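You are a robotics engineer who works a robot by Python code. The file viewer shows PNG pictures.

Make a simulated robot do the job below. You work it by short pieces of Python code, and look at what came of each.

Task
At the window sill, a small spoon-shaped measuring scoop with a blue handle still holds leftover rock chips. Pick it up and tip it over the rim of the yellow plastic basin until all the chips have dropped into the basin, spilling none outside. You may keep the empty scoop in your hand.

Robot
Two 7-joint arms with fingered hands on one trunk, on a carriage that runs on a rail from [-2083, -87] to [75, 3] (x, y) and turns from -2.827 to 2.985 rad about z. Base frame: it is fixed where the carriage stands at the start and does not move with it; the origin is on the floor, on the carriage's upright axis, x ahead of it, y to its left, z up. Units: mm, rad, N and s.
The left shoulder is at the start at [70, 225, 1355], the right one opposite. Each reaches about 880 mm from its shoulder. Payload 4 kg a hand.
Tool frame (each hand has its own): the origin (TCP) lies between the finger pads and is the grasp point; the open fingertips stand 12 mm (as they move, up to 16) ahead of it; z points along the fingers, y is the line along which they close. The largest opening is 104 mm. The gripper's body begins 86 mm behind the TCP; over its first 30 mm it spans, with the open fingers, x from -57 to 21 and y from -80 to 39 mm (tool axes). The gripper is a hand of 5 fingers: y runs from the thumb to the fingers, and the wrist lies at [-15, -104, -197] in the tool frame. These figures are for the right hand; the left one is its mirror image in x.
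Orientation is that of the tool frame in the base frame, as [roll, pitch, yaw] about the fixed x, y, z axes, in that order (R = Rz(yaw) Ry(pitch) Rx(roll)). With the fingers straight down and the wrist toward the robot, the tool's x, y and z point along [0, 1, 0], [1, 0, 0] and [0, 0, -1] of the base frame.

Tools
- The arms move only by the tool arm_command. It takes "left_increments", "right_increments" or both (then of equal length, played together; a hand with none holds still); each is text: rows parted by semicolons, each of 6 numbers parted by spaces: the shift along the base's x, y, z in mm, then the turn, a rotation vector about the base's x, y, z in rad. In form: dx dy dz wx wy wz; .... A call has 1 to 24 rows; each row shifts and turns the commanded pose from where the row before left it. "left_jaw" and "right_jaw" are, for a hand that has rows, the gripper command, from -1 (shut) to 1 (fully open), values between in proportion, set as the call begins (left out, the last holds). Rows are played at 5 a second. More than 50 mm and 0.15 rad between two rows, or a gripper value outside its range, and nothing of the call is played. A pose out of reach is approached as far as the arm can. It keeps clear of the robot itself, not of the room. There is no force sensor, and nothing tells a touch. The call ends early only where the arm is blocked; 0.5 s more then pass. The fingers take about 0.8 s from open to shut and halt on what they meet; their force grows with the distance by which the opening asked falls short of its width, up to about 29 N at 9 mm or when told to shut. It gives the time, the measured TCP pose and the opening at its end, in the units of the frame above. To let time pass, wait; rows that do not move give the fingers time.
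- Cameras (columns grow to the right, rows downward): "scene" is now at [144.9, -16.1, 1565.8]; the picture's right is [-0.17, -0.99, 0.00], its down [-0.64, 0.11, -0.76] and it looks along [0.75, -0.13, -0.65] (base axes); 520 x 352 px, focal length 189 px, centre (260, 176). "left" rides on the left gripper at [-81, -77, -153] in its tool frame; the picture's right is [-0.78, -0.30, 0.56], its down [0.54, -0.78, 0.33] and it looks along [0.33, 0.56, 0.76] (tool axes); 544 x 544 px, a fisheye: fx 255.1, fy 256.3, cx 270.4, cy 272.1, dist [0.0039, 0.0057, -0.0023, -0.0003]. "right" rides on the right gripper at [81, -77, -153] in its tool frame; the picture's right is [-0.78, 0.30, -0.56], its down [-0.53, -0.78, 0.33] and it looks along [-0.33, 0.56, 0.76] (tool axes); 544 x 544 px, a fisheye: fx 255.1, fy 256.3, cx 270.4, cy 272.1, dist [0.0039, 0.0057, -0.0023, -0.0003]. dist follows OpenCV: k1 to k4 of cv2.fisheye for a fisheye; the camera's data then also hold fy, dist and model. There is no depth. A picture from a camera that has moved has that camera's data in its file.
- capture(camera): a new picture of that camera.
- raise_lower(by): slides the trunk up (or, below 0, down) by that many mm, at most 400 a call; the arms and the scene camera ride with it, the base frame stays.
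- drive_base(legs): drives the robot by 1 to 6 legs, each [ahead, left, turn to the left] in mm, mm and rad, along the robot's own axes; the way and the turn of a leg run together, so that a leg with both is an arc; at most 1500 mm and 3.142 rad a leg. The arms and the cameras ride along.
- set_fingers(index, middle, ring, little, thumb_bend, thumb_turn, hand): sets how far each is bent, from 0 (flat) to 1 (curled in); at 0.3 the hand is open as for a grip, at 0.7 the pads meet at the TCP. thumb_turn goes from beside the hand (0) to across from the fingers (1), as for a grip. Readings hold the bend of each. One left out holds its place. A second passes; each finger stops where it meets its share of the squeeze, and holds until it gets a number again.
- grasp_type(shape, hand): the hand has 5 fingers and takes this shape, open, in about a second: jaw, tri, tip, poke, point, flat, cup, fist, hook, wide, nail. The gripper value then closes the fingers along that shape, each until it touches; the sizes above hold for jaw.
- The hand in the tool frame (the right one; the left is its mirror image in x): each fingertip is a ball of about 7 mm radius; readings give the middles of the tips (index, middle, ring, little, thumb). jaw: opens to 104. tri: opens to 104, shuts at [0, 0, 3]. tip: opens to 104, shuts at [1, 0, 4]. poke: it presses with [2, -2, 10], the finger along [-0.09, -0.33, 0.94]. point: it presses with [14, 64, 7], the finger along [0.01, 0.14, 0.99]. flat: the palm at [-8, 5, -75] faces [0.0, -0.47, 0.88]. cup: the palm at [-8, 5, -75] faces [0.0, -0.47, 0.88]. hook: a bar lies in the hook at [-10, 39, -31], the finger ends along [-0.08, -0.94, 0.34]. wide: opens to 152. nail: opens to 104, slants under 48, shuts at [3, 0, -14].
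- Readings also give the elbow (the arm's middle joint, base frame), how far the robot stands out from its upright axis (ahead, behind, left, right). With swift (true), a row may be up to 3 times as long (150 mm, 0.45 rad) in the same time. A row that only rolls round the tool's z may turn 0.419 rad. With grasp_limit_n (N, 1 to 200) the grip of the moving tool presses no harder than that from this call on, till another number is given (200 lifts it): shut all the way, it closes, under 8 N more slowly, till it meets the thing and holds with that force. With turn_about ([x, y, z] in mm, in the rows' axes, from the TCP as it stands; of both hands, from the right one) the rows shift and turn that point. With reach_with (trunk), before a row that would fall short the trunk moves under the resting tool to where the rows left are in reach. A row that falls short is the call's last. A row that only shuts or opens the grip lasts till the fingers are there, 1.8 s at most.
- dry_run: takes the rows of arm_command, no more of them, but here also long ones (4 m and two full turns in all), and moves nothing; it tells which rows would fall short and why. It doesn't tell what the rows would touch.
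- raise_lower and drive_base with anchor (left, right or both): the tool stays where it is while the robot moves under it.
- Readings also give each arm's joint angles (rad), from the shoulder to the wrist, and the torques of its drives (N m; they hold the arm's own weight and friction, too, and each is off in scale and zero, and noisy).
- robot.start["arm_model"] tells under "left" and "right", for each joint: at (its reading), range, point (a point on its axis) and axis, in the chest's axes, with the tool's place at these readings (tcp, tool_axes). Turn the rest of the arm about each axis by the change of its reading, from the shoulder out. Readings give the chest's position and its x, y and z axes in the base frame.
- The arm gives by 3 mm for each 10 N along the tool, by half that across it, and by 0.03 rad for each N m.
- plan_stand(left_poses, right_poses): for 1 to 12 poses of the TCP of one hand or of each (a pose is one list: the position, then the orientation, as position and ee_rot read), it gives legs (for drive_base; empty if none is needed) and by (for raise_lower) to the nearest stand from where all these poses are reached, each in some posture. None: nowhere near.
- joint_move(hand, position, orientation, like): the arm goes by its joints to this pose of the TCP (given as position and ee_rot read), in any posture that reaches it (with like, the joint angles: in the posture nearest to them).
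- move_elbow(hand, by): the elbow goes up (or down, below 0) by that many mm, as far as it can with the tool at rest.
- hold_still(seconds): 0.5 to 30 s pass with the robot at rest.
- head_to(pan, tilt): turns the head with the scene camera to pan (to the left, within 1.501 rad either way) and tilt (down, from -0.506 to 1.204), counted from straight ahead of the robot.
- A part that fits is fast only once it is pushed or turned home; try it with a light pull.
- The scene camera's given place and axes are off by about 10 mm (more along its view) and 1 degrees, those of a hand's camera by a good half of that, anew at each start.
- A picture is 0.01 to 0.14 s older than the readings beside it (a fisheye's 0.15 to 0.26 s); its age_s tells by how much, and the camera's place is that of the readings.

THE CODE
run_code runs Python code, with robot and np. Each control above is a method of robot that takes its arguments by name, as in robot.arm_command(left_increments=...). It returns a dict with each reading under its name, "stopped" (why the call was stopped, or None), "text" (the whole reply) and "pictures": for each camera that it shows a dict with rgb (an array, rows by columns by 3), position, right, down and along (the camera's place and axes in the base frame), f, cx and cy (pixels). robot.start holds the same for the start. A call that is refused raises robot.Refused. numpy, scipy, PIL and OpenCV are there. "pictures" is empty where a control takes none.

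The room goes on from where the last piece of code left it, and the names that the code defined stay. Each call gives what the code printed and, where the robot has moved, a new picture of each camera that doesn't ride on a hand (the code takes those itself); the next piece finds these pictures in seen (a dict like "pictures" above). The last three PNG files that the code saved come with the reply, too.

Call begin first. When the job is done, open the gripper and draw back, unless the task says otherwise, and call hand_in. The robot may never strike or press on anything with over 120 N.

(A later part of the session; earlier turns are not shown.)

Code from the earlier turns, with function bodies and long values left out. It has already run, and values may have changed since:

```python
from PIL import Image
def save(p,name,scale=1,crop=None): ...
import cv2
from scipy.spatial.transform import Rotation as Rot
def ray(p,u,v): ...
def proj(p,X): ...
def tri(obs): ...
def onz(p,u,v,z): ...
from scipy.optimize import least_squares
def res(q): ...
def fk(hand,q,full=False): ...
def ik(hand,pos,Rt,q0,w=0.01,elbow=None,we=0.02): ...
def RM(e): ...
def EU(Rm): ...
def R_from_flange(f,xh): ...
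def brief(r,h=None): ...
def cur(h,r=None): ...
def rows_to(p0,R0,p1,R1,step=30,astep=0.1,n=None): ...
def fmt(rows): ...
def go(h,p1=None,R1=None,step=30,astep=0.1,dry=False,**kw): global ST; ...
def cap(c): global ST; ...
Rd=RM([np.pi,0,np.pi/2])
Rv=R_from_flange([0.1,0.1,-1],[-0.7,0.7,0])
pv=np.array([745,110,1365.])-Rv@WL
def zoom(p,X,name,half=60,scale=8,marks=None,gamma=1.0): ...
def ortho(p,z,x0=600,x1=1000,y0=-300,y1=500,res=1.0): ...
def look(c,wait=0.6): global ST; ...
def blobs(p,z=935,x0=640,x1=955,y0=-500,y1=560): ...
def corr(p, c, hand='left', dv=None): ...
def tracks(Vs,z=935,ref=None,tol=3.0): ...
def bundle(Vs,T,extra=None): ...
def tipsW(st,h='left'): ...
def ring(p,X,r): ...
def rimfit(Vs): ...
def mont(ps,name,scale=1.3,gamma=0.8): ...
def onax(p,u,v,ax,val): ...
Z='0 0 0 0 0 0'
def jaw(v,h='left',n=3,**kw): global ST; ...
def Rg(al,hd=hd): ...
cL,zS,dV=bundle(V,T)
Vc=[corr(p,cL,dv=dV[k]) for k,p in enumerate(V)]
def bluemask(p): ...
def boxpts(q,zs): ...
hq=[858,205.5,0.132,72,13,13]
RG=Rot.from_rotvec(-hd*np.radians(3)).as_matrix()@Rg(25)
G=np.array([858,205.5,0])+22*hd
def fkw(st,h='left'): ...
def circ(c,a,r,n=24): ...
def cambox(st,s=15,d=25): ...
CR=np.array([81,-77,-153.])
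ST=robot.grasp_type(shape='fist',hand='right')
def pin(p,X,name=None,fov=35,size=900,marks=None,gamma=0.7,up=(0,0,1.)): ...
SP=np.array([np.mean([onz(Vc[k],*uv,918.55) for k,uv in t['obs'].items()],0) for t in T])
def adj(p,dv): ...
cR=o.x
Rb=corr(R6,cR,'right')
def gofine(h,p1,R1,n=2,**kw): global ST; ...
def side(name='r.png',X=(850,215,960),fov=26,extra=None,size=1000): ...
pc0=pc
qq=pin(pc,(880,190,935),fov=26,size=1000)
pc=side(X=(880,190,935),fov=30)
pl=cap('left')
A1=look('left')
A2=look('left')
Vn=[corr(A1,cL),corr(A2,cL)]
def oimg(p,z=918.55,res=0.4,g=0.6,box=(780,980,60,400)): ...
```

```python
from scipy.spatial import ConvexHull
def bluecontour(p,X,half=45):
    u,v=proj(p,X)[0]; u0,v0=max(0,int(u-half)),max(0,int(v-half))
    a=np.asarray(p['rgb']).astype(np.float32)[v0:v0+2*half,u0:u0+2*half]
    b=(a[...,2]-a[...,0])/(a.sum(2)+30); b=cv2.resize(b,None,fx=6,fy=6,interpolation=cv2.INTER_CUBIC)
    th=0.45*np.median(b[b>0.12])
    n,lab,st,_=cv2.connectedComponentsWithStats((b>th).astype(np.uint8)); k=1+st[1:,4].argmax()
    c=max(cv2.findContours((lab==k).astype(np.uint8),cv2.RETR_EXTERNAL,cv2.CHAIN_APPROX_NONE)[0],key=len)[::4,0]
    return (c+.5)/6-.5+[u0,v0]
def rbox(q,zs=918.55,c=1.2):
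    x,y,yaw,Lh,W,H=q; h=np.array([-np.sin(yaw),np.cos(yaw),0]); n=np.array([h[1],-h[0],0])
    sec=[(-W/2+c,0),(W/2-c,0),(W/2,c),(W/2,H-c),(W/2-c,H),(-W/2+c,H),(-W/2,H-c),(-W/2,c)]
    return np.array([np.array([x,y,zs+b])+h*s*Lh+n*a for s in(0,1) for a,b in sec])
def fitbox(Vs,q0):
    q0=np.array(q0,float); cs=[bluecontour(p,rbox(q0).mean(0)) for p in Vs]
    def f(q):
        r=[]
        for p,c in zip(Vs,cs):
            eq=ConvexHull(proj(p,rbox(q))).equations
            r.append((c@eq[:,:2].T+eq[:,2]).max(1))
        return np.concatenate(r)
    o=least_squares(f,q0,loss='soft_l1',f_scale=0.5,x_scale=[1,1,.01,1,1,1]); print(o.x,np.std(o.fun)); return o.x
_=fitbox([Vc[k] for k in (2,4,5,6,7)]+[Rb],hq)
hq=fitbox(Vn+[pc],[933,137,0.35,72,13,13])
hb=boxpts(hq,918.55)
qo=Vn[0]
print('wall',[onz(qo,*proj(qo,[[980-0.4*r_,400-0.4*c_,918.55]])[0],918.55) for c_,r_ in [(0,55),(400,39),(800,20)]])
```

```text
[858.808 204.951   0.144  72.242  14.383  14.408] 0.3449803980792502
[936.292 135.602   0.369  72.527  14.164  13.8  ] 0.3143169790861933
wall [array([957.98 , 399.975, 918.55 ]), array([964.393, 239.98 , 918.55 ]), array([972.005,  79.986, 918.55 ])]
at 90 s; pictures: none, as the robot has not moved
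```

```python
ST=robot.grasp_type(shape='tri',hand='left'); jaw(-0.46)
Rs=Rot.from_rotvec([0,0,-1.45]).as_matrix()@Rd
go('left',[690,185,1080],Rd)
go('left',[690,185,1020],Rs,dry=True)
go('left',[690,185,1020],Rs); brief(ST,'left')
def prof(name):
    p=corr(look('right'),cR,'right'); P0,Rt=cur('left')
    ys=np.arange(-80,80,0.2); zs=np.arange(-130,30,0.2)
    YY,ZZ=np.meshgrid(ys,zs)
    X=P0+np.stack([np.full(YY.size,-6.),YY.ravel(),ZZ.ravel()],1)@Rt.T
    uv=proj(p,X).astype(np.float32)
    src=((np.asarray(p['rgb'])/255.)**0.7*255).astype(np.uint8)
    im=cv2.remap(src,uv[:,0].reshape(YY.shape),uv[:,1].reshape(YY.shape),cv2.INTER_CUBIC)
    for y in range(-80,80,10):
        for z in range(-130,30,10): cv2.circle(im,(int((y+80)*5),int((z+130)*5)),3 if y==0 or z==0 else 1,(255,255,0),-1)
    for t in np.array(ST['left_fingertips'])[[0,4]]: cv2.circle(im,(int((t[1]+80)*5),int((t[2]+130)*5)),35,(255,0,0),1)
    print(ST['left_grip_width'],ST['left_fingertips'],(p['position']-P0)@Rt)
    return im
i1=prof('a'); jaw(-0.73); i2=prof('b')
Image.fromarray(np.hstack([i1,i2])).save('m.png')
```

```text
every row is in reach
left fingertips at the last pose, as now bent (base frame): [[684.0, 162.0, 1016.0], [701.0, 164.0, 1016.0], [713.0, 194.0, 1075.0], [725.0, 196.0, 1082.0], [687.0, 206.0, 1017.0]]
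stopped: None clock 97.5
left [689.9, 182.7, 1019.3] [3.138, -0.004, 0.118] w 29.4 q [1.276, 0.665, -1.07, 1.264, 1.77, -1.4, -0.941] elb [406.1, 423.9, 1153.1]
chest [68.2, 2.4, 1224.9] [72.4, 4.6, 0.003]
29.4 [[-7.8, 20.6, 3.5], [8.8, 20.7, 4.8], [24.8, -7.2, -54.7], [36.8, -7.7, -60.9], [-0.6, -22.6, 2.5]] [-229.719   17.88   -29.578]
13.7 [[-7.4, 14.0, 3.5], [9.6, 14.2, 3.1], [25.2, -6.8, -56.3], [37.1, -7.4, -62.8], [-0.1, -15.1, 3.3]] [-229.831   17.967  -29.478]
at 100 s; pictures: scene, m.png
```

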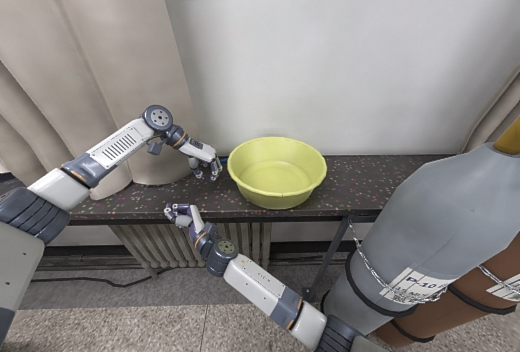

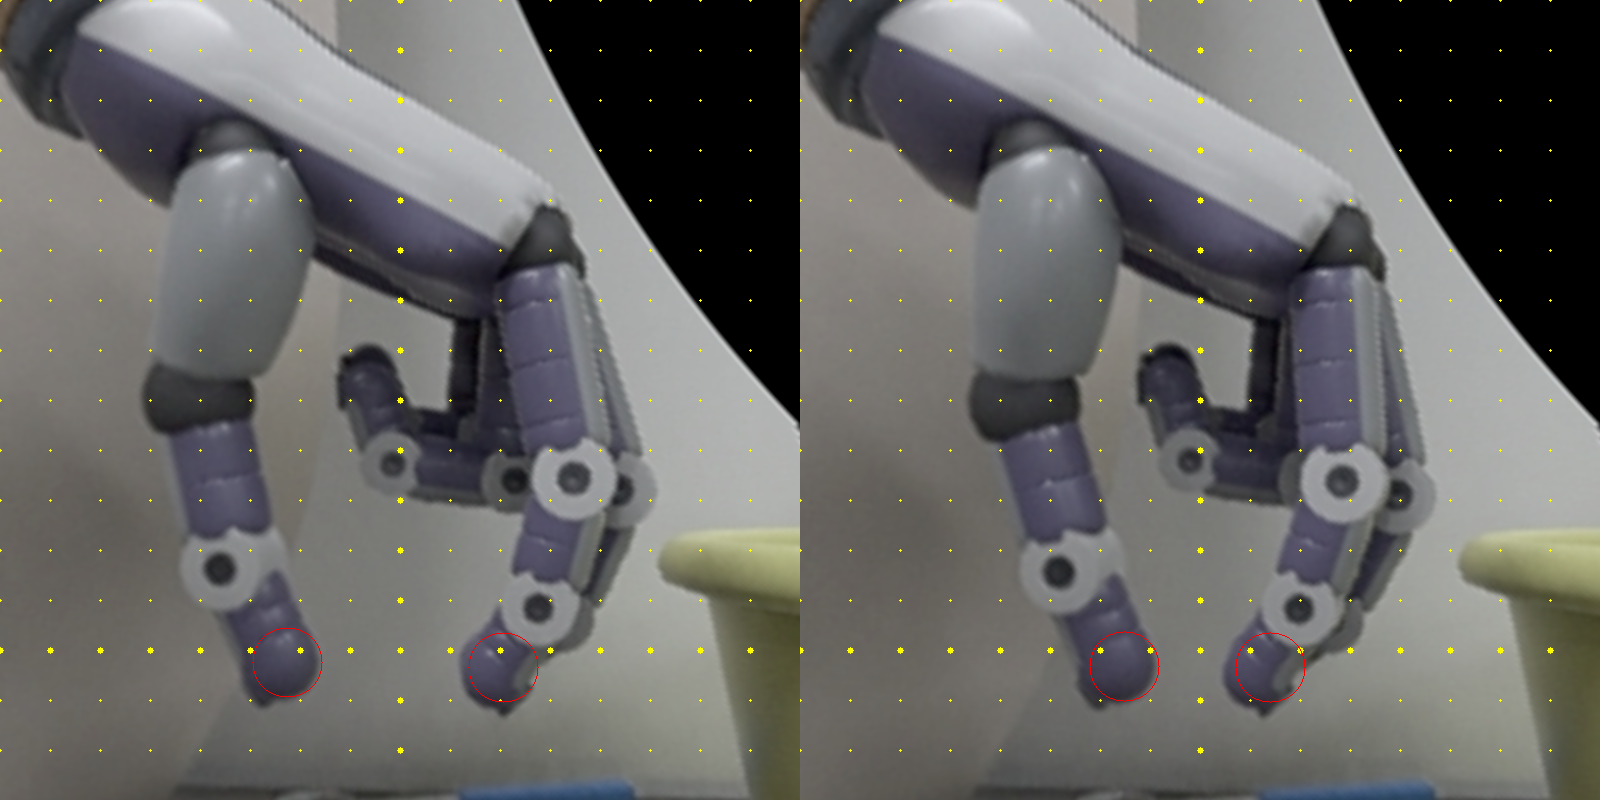

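```python
jaw(-0.56)
go('left',[690,185,1130],Rd)
p0,R0=cur('right'); go('right',p0+[-70,-20,20]); brief(ST)
ST=robot.drive_base(legs=[[0,0,-0.25]]); brief(ST)
ST=robot.head_to(pan=0.25,tilt=0.7)
```

```text
stopped: None clock 105.5
left [688.0, 184.4, 1132.4] [-3.141, 0.001, 1.561] w 22.7 q [1.506, 0.73, -1.171, 1.73, 1.056, -1.538, 0.894] elb [402.2, 440.9, 1214.8]
right [493.0, 273.6, 1006.3] [0.288, -1.478, -1.892] w 0.2 q [0.349, 0.012, -1.133, 1.702, -0.752, -0.346, 2.628] elb [266.1, -208.3, 905.3]
chest [68.9, 2.9, 1224.4] [72.3, 4.5, 0.003]
stopped: None clock 106.9
left [714.4, 32.4, 1130.5] [3.139, 0.005, 1.319] w 22.7 q [1.506, 0.73, -1.171, 1.728, 1.054, -1.538, 0.892] elb [500.5, 350.4, 1213.5]
right [545.9, 165.6, 1006.2] [0.337, -1.478, -2.18] w 0.2 q [0.349, 0.01, -1.131, 1.698, -0.752, -0.34, 2.63] elb [206.6, -249.3, 907.0]
chest [67.6, 4.0, 1224.9] [69.5, 3.0, -0.241]
at 108 s; pictures: scene
```

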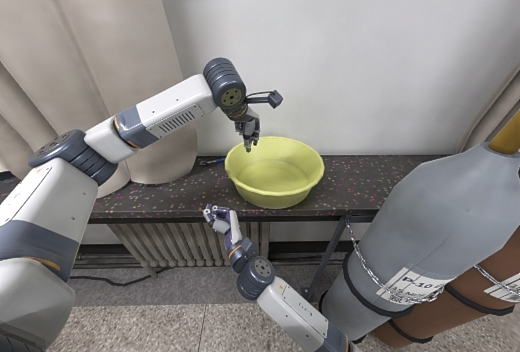

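```python
def graspframe(hq,s=57,a0=3):
    h=np.array([-np.sin(hq[2]),np.cos(hq[2]),0]); 
    Rr_=Rot.from_rotvec(-h*np.radians(a0)).as_matrix()@Rg(0,h)
    return np.array([hq[0],hq[1],918.55+13])+s*h,Rr_,h,np.array([h[1],-h[0],0])
G,RG,hd,nd=graspframe(hq)
print(G,RG)
go('left',G+[0,0,150]-25*nd-15*hd,RG); brief(ST,'left')
go('left',G,RG,dry=True)
Ro=R_from_flange([0.74,0.64,0.2],[0,0,1]); po=np.array([465,65,1055.])-Ro@CR; print(po,po+Ro@[-58,41,-12])
go('right',po,Ro); brief(ST,'right')
go('left',G+[0,0,100]-15*nd-5*hd,RG,step=15)
A3=look('left'); R7=cap('right'); brief(ST,'left')
zoom(corr(A3,cL),G,'z.png',half=70,scale=7,marks=hb,gamma=0.6)
_=pin(corr(R7,cR,'right'),[870,170,1000],'r.png',fov=40,marks=np.vstack([hb,tipsW(ST),SP]))
```

```text
[915.724 188.762 931.55 ] [[-0.361  0.931  0.049]
 [ 0.933  0.36   0.019]
 [ 0.     0.052 -0.999]]
stopped: None clock 110.7
left [896.7, 161.6, 1081.6] [3.091, 0.0, 1.938] w 22.7 q [1.508, 0.583, -1.257, 0.979, 0.794, -1.37, 0.976] elb [514.8, 300.4, 1215.8]
chest [67.7, 3.5, 1225.1] [69.6, 2.9, -0.243]
every row is in reach
left fingertips at the last pose, as now bent (base frame): [[937.0, 192.0, 927.0], [931.0, 208.0, 927.0], [898.0, 212.0, 985.0], [892.0, 223.0, 992.0], [898.0, 185.0, 926.0]]
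[ 582.454  206.51  1009.408] [628.522 193.467 955.588]
stopped: None clock 111.7
right [567.0, 191.8, 1007.8] [0.536, -1.414, -2.342] w 0.2 q [0.321, -0.117, -1.042, 1.531, -0.963, -0.161, 2.749] elb [209.1, -204.3, 909.5]
chest [67.8, 3.5, 1225.1] [69.5, 2.9, -0.243]
stopped: None clock 113.7
left [904.3, 180.7, 1029.7] [3.091, 0.0, 1.938] w 22.7 q [1.421, 0.606, -1.251, 0.962, 0.768, -1.276, 0.983] elb [514.5, 310.4, 1188.0]
chest [67.8, 3.5, 1225.1] [69.6, 2.9, -0.243]
z.png origin 241 257 scale 7
at 114 s; pictures: scene, z.png, r.png
```

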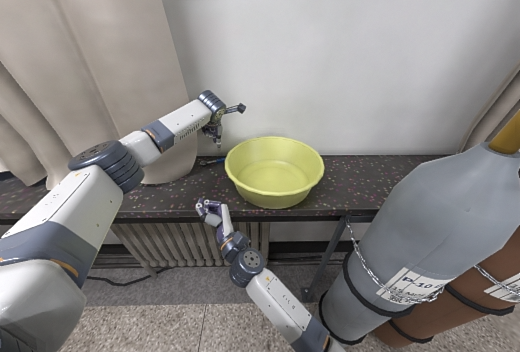

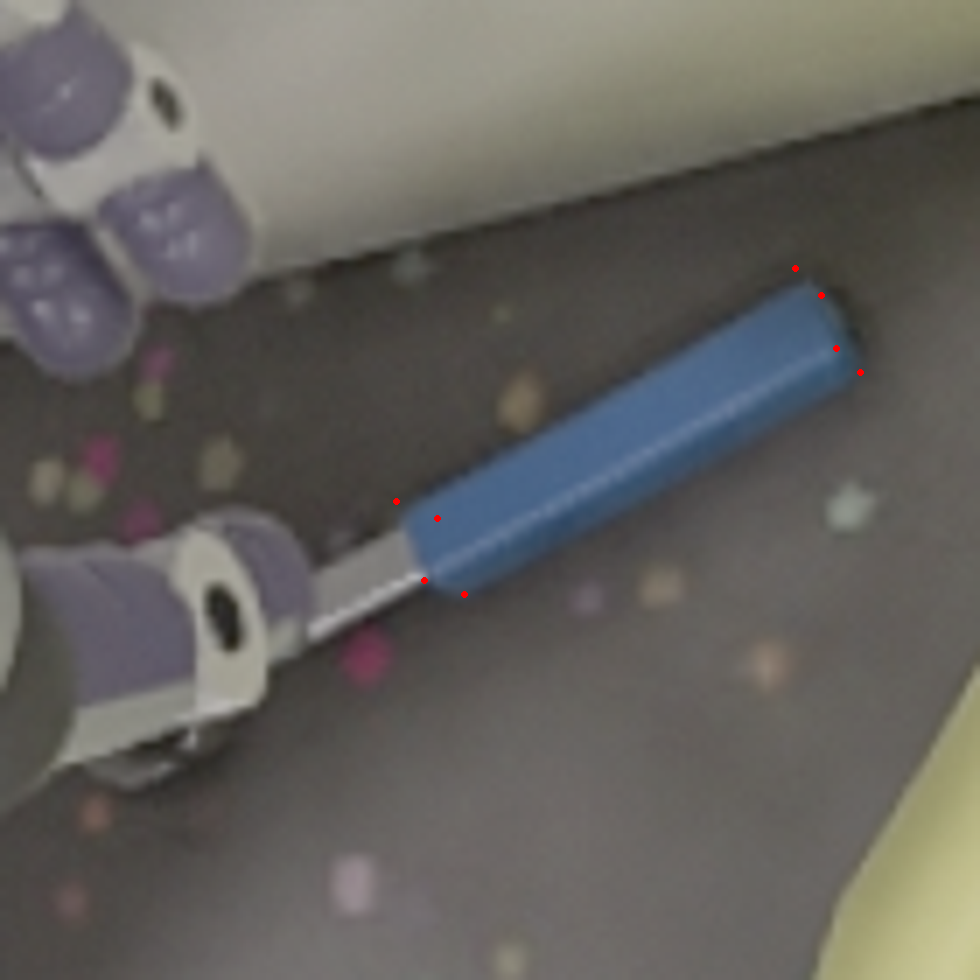

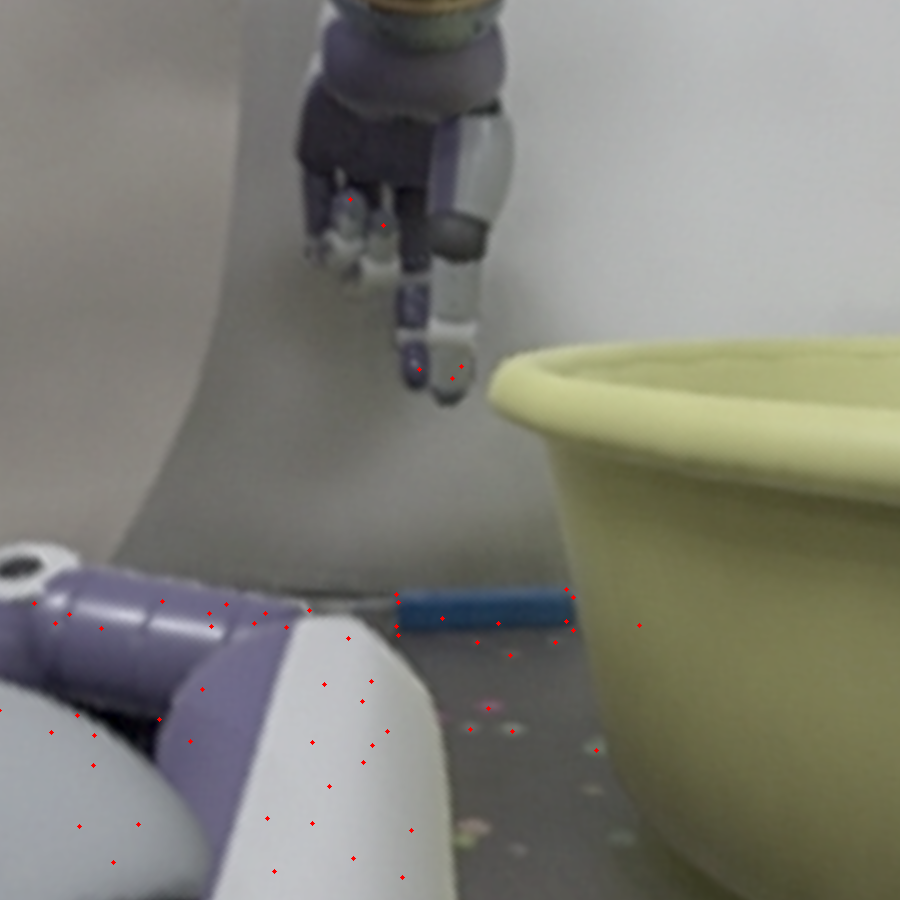

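```python
pr_,Rr0=cur('right'); cam=pr_+Rr0@CR
Ro=R_from_flange([0.70,0.70,0.02],[0,0,1]); po=cam+[0,5,12]-Ro@CR; print(po,po+Ro@[-58,41,-12])
go('right',po,Ro); brief(ST,'right')
gofine('left',G+[0,0,25]-1.0*nd,RG,step=12)
def both(X=None):
    X=G if X is None else X
    a=look('left'); b=cap('right'); brief(ST,'left'); print(ST['left_fingertips'])
    tw=tipsW(ST); ac=corr(a,cL); bc=corr(b,cR,'right')
    foot=[np.r_[tw[i][:2],918.55] for i in (0,1,4)]
    zoom(ac,X,'z.png',half=80,scale=6,marks=np.vstack([hb,foot]),gamma=0.6)
    pin(bc,X+[0,15,15],'r.png',fov=22,marks=np.vstack([hb,foot,tw]))
    return ac,bc
ac,bc=both()
print(fitbox([corr(A3,cL),bc],hq))
```

```text
[548.206 200.095 995.447] [587.923 183.244 937.762]
stopped: None clock 114.6
right [548.3, 197.5, 996.2] [0.736, -1.551, -2.454] w 0.2 q [0.565, 0.012, -1.302, 1.614, -0.616, -0.37, 2.707] elb [267.9, -262.0, 940.4]
chest [67.8, 3.8, 1225.1] [69.6, 2.9, -0.243]
stopped: None clock 119.9
left [915.0, 188.8, 955.5] [3.082, 0.003, 1.938] w 22.7 q [1.312, 0.565, -1.248, 0.852, 0.714, -1.124, 0.998] elb [510.3, 293.7, 1153.2]
chest [67.9, 3.4, 1225.1] [69.6, 2.9, -0.243]
[[-8.1, 18.9, 3.1], [9.0, 19.2, 4.5], [24.8, -6.6, -53.6], [37.1, -7.4, -62.8], [-0.2, -19.3, 3.6]]
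z.png origin 199 242 scale 6
[935.01  135.145   0.362  72.704  14.126  12.744] 0.4543748186666889
[935.01  135.145   0.362  72.704  14.126  12.744]
at 120 s; pictures: scene, z.png, r.png
```

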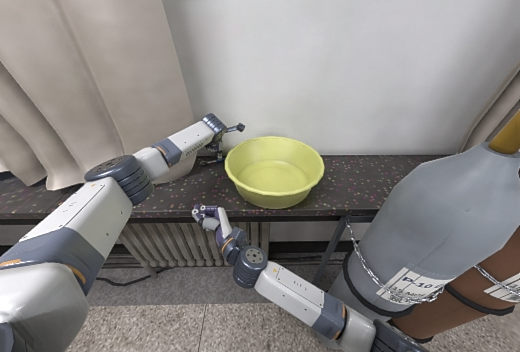

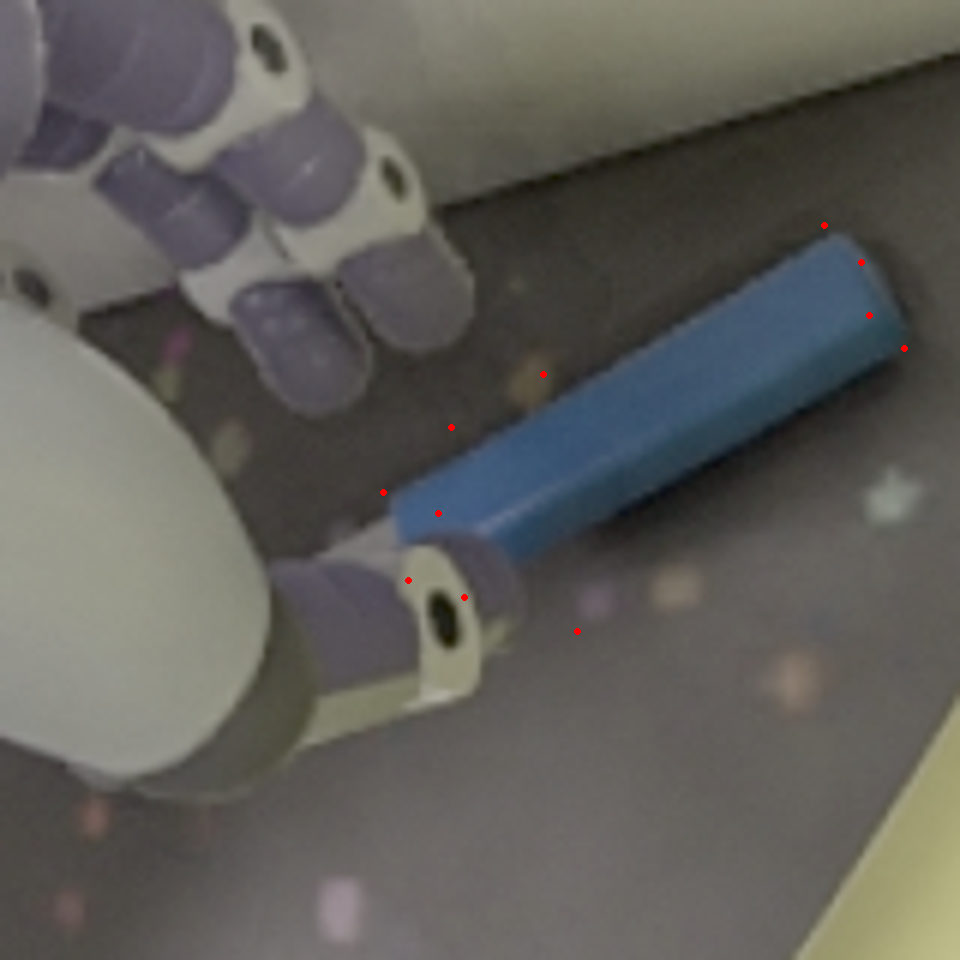

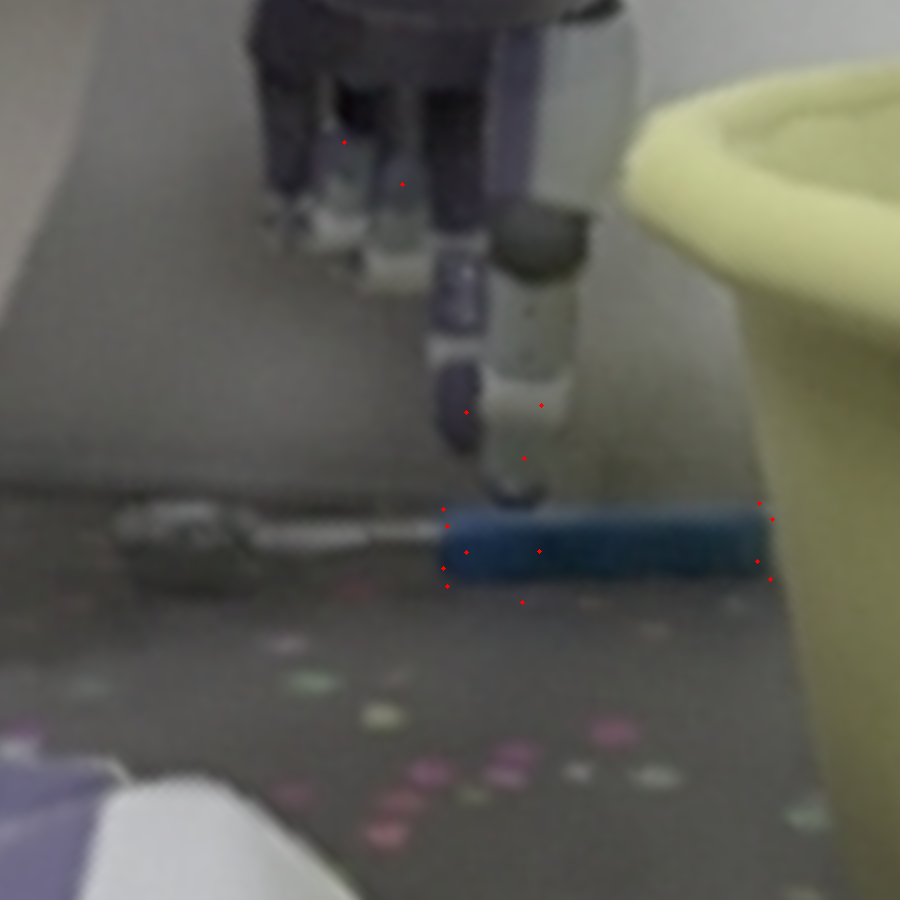

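```python
G1=G-1.0*nd-1.5*hd
go('left',G1+[0,0,2],RG,step=5)
ac,bc=both(); print(ST['left_joint torques'],ST['left_bend'])
```

```text
stopped: None clock 121.8
left [915.3, 184.4, 934.1] [3.091, 0.003, 1.946] w 22.8 q [1.302, 0.538, -1.286, 0.796, 0.73, -1.084, 1.016] elb [511.7, 289.3, 1149.7]
chest [66.9, 1.2, 1224.5] [69.6, 2.9, -0.243]
[[-8.1, 18.9, 3.1], [9.0, 19.2, 4.5], [24.8, -6.6, -53.6], [37.1, -7.4, -62.8], [0.0, -19.3, 3.1]]
z.png origin 181 236 scale 6
[19.79, 2.2, 6.97, 1.18, -0.43, 0.52, -0.18] [0.61, 0.61, 0.95, 0.96, 0.62, 1.0]
at 122 s; pictures: scene, z.png, r.png
```

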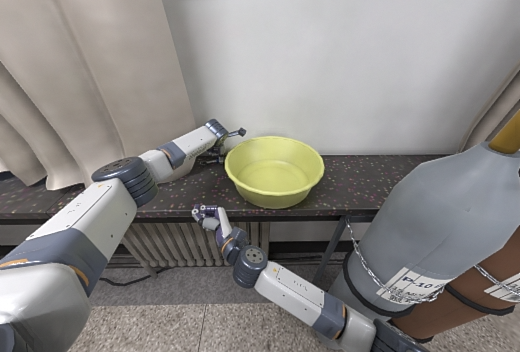

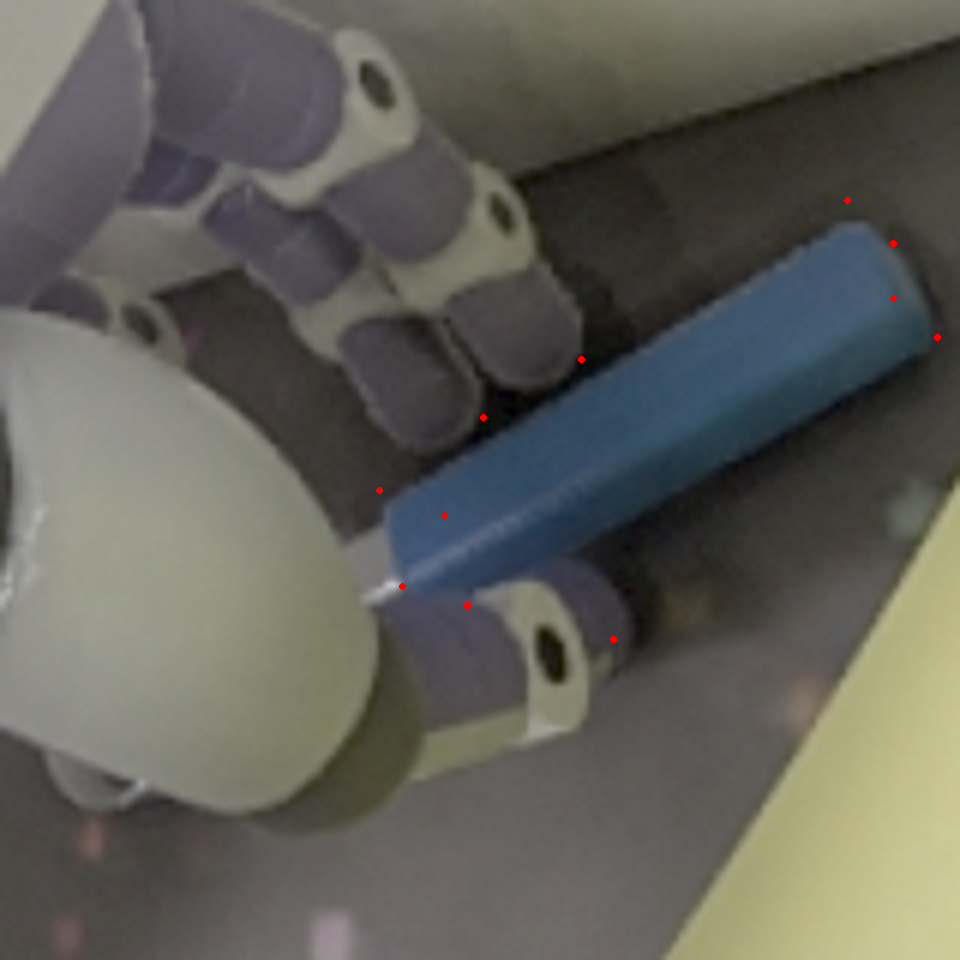

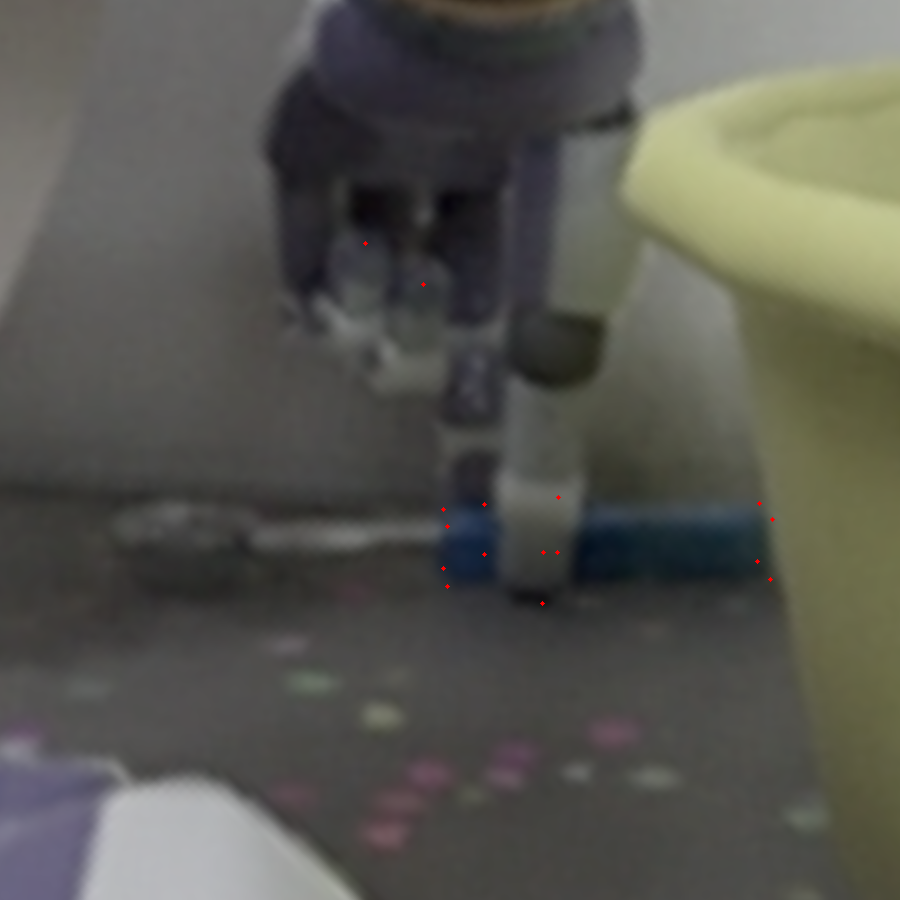

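```python
ST=robot.arm_command(left_increments='0 0 -1 0 0 0; 0 0 -1.2 0 0 0; '+Z); brief(ST,'left'); print(ST['left_joint torques'],ST['left_fingertips'])
jaw(-1,n=5,grasp_limit_n=6)
ac,bc=both(); print(ST['left_joint torques'],ST['left_bend'])
```

```text
stopped: None clock 122.5
left [915.9, 185.2, 932.8] [3.087, 0.002, 1.947] w 22.9 q [1.302, 0.538, -1.286, 0.796, 0.728, -1.082, 1.016] elb [511.7, 289.3, 1149.7]
chest [67.5, 2.6, 1223.4] [69.5, 2.9, -0.243]
[17.54, 1.46, 6.54, 0.65, -0.29, 0.41, -0.21] [[-8.1, 18.9, 3.1], [9.0, 19.2, 4.5], [24.8, -6.6, -53.6], [37.1, -7.4, -62.8], [0.0, -19.3, 3.1]]
stopped: None clock 125.1
left [916.0, 184.8, 932.6] [3.091, 0.001, 1.945] w 10.6 q [1.3, 0.538, -1.286, 0.798, 0.728, -1.084, 1.018] elb [510.1, 287.3, 1149.1]
chest [67.5, 2.6, 1223.4] [69.6, 2.9, -0.243]
[[-8.2, 11.9, 3.4], [7.9, 11.6, 3.7], [24.6, -6.2, -65.4], [36.7, -6.0, -69.7], [0.2, -13.0, 2.6]]
z.png origin 180 237 scale 6
[18.53, 2.45, 6.33, 0.79, -0.46, 0.51, -0.17] [0.66, 0.66, 1.0, 1.0, 0.66, 1.0]
at 125 s; pictures: scene, z.png, r.png
```

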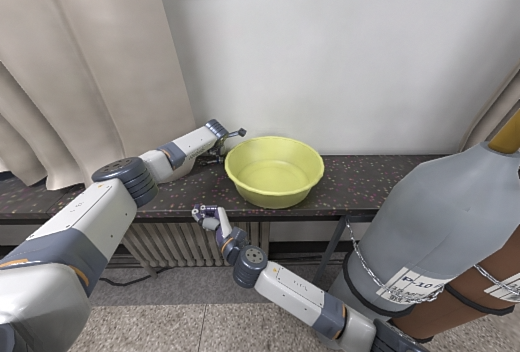

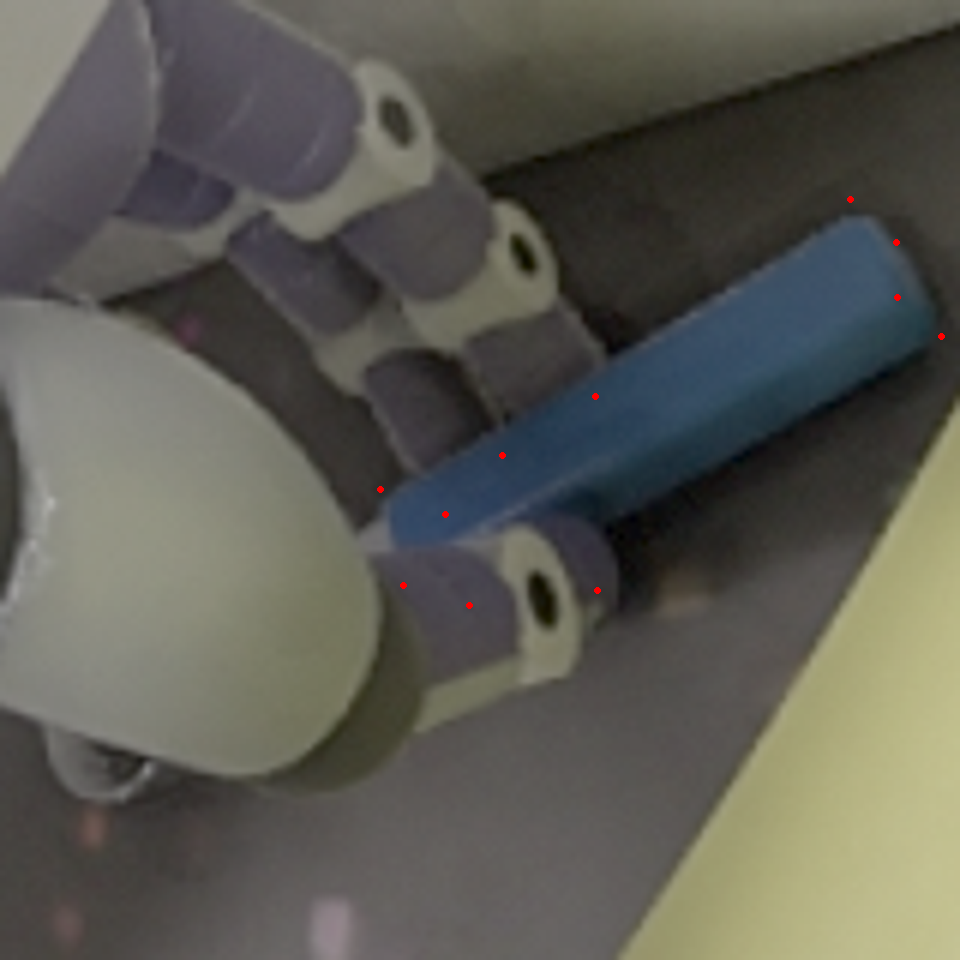

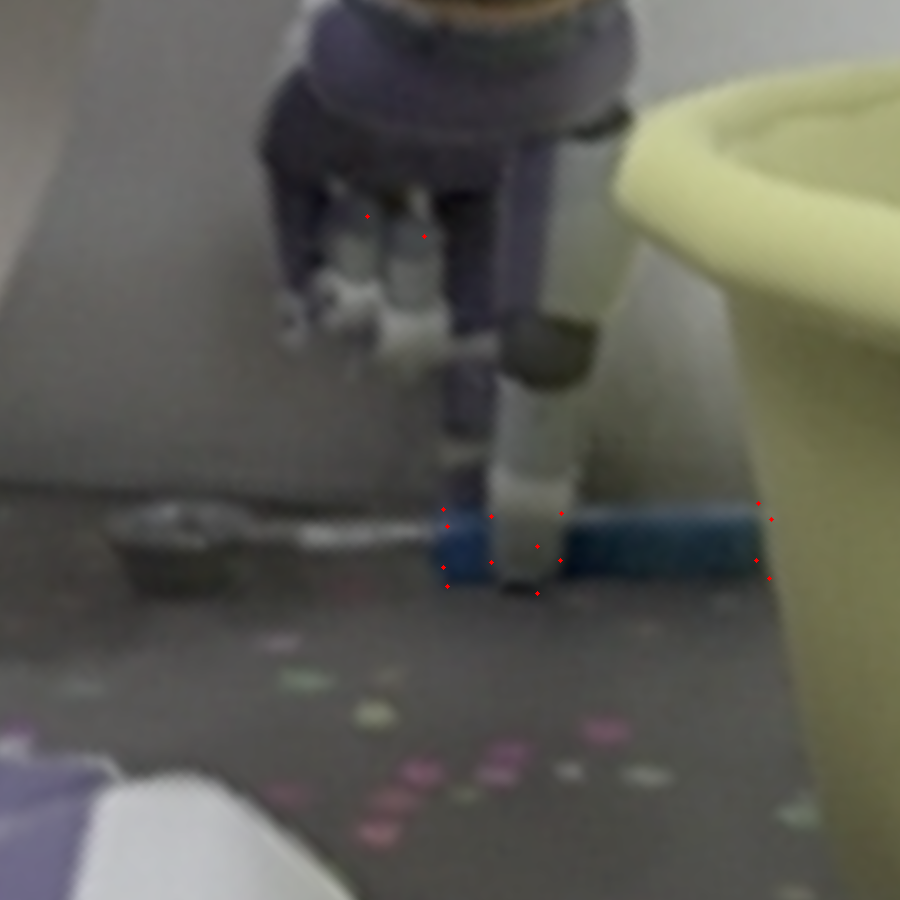

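```python
jaw(-1,n=3,grasp_limit_n=10); print(ST['left_grip_width'],ST['left_fingertips'])
ST=robot.arm_command(left_increments=fmt([[0,0,1,0,0,0],[0,0,2,0,0,0],[-.5,0,2.5,0,0,0],[-.5,0,2.5,0,0,0],[-.5,0,2,0,0,0],[0,0,1,0,0,0]]))
ac,bc=both()
```

```text
10.7 [[-8.2, 11.9, 3.4], [9.0, 11.5, 3.4], [24.6, -6.0, -66.2], [36.8, -5.5, -71.1], [0.2, -13.0, 2.6]]
stopped: None clock 128.0
left [915.3, 186.1, 941.0] [3.09, -0.001, 1.947] w 10.7 q [1.311, 0.545, -1.281, 0.813, 0.73, -1.101, 1.012] elb [508.6, 289.5, 1152.3]
chest [68.2, 3.5, 1223.6] [69.6, 2.9, -0.243]
[[-8.2, 11.9, 3.4], [9.0, 11.5, 3.4], [24.6, -6.0, -66.2], [36.8, -5.5, -71.1], [0.2, -13.0, 2.6]]
z.png origin 188 237 scale 6
at 128 s; pictures: scene, z.png, r.png
```

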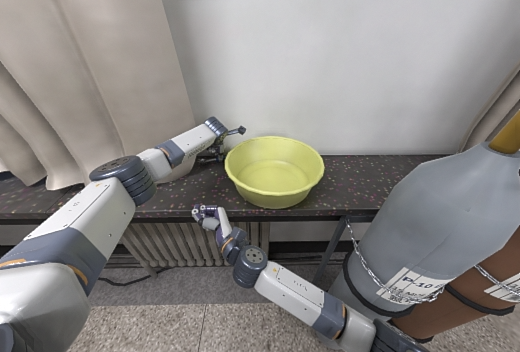

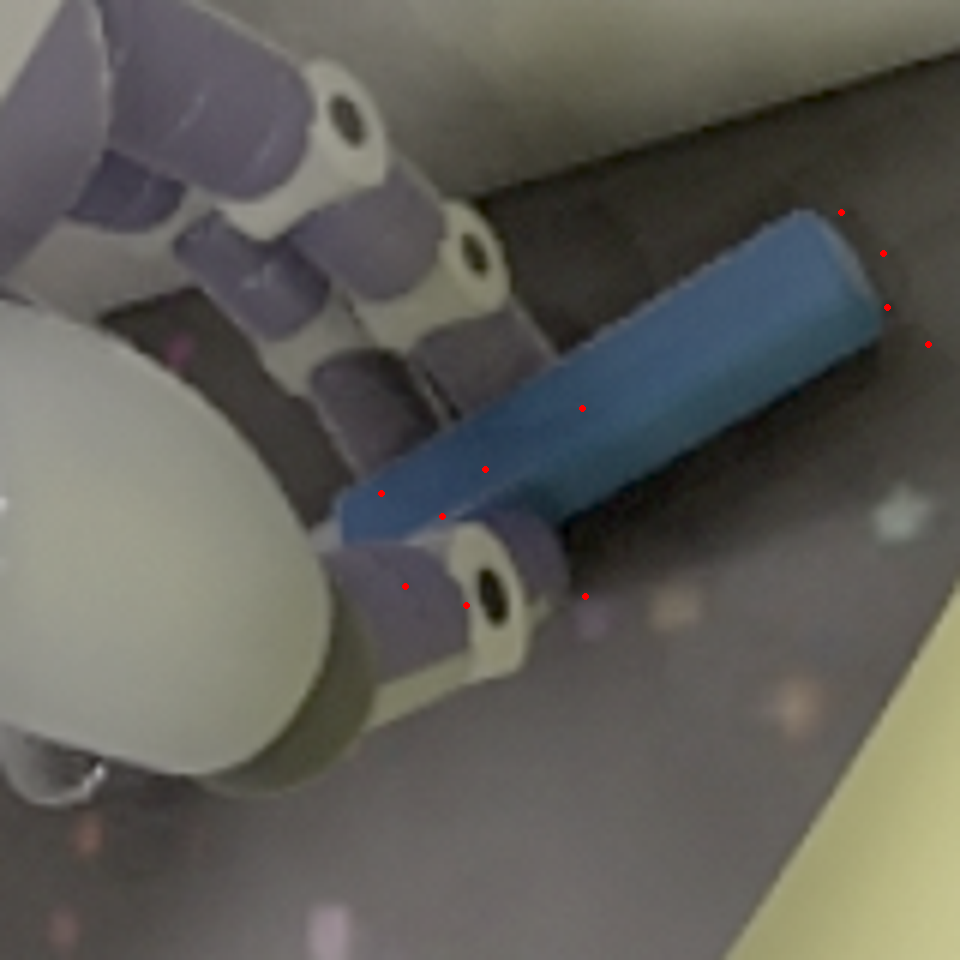

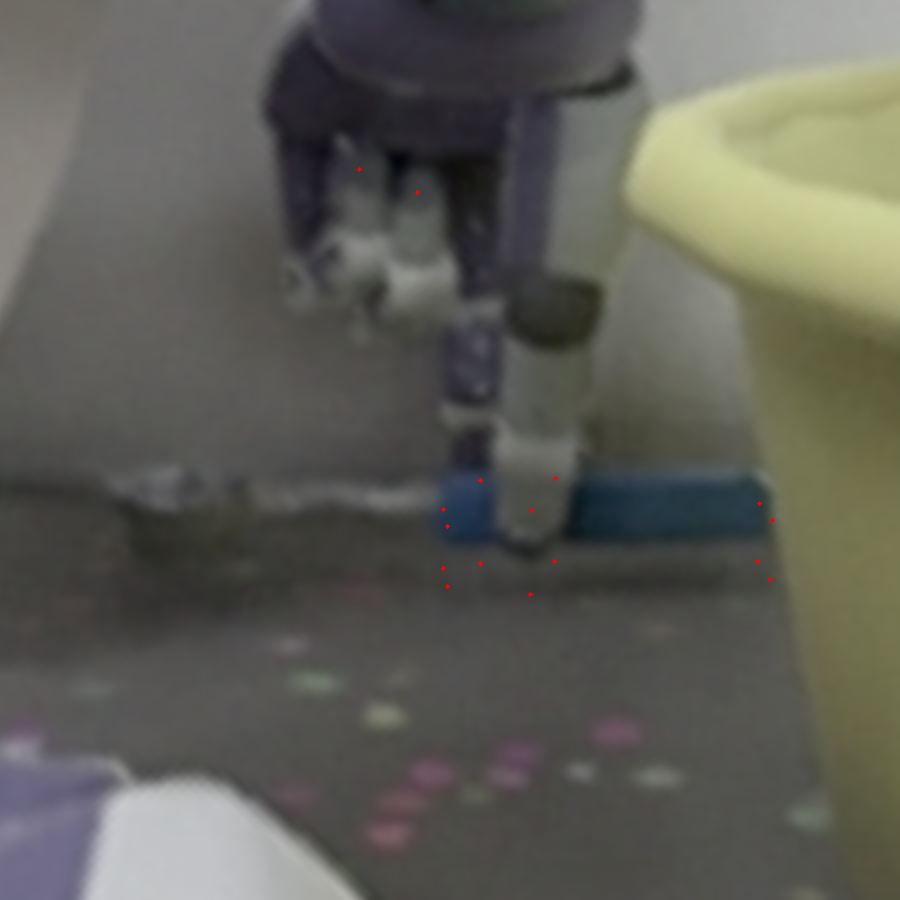

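```python
def smooth(h,dv,w=(0,0,0),n=16,**kw):
    global ST
    s=np.linspace(0,1,n+1); s=0.5-0.5*np.cos(np.pi*s); ds=np.diff(s)
    rows=[np.r_[np.array(dv,float)*d,np.array(w,float)*d] for d in ds]
    ST=robot.arm_command(**{h+'_increments':fmt(rows)},**kw)
    if ST['stopped']: print('STOPPED',ST['stopped'])
    return ST
BW=np.array([77,-1,-1.])   # bowl centre (top) in the tool frame
ref=ac
smooth('left',np.array([0,0,150.])-18*nd-15*hd,n=22)
a=look('left'); b=cap('right'); brief(ST,'left')
P0,Rt=cur('left'); bw=P0+Rt@BW; print(bw)
save(a,'l.png',1.6)
_=pin(corr(b,cR,'right'),P0+Rt@[30,0,-20],'r.png',fov=28,marks=[bw])
```

```text
stopped: None clock 133.1
left [903.2, 165.7, 1091.1] [3.09, -0.001, 1.947] w 10.7 q [1.517, 0.56, -1.223, 0.932, 0.777, -1.381, 0.946] elb [520.5, 291.4, 1212.8]
chest [67.7, 2.5, 1224.6] [69.6, 2.9, -0.243]
[ 873.934  236.928 1092.124]
at 133 s; pictures: scene, l.png, r.png
```

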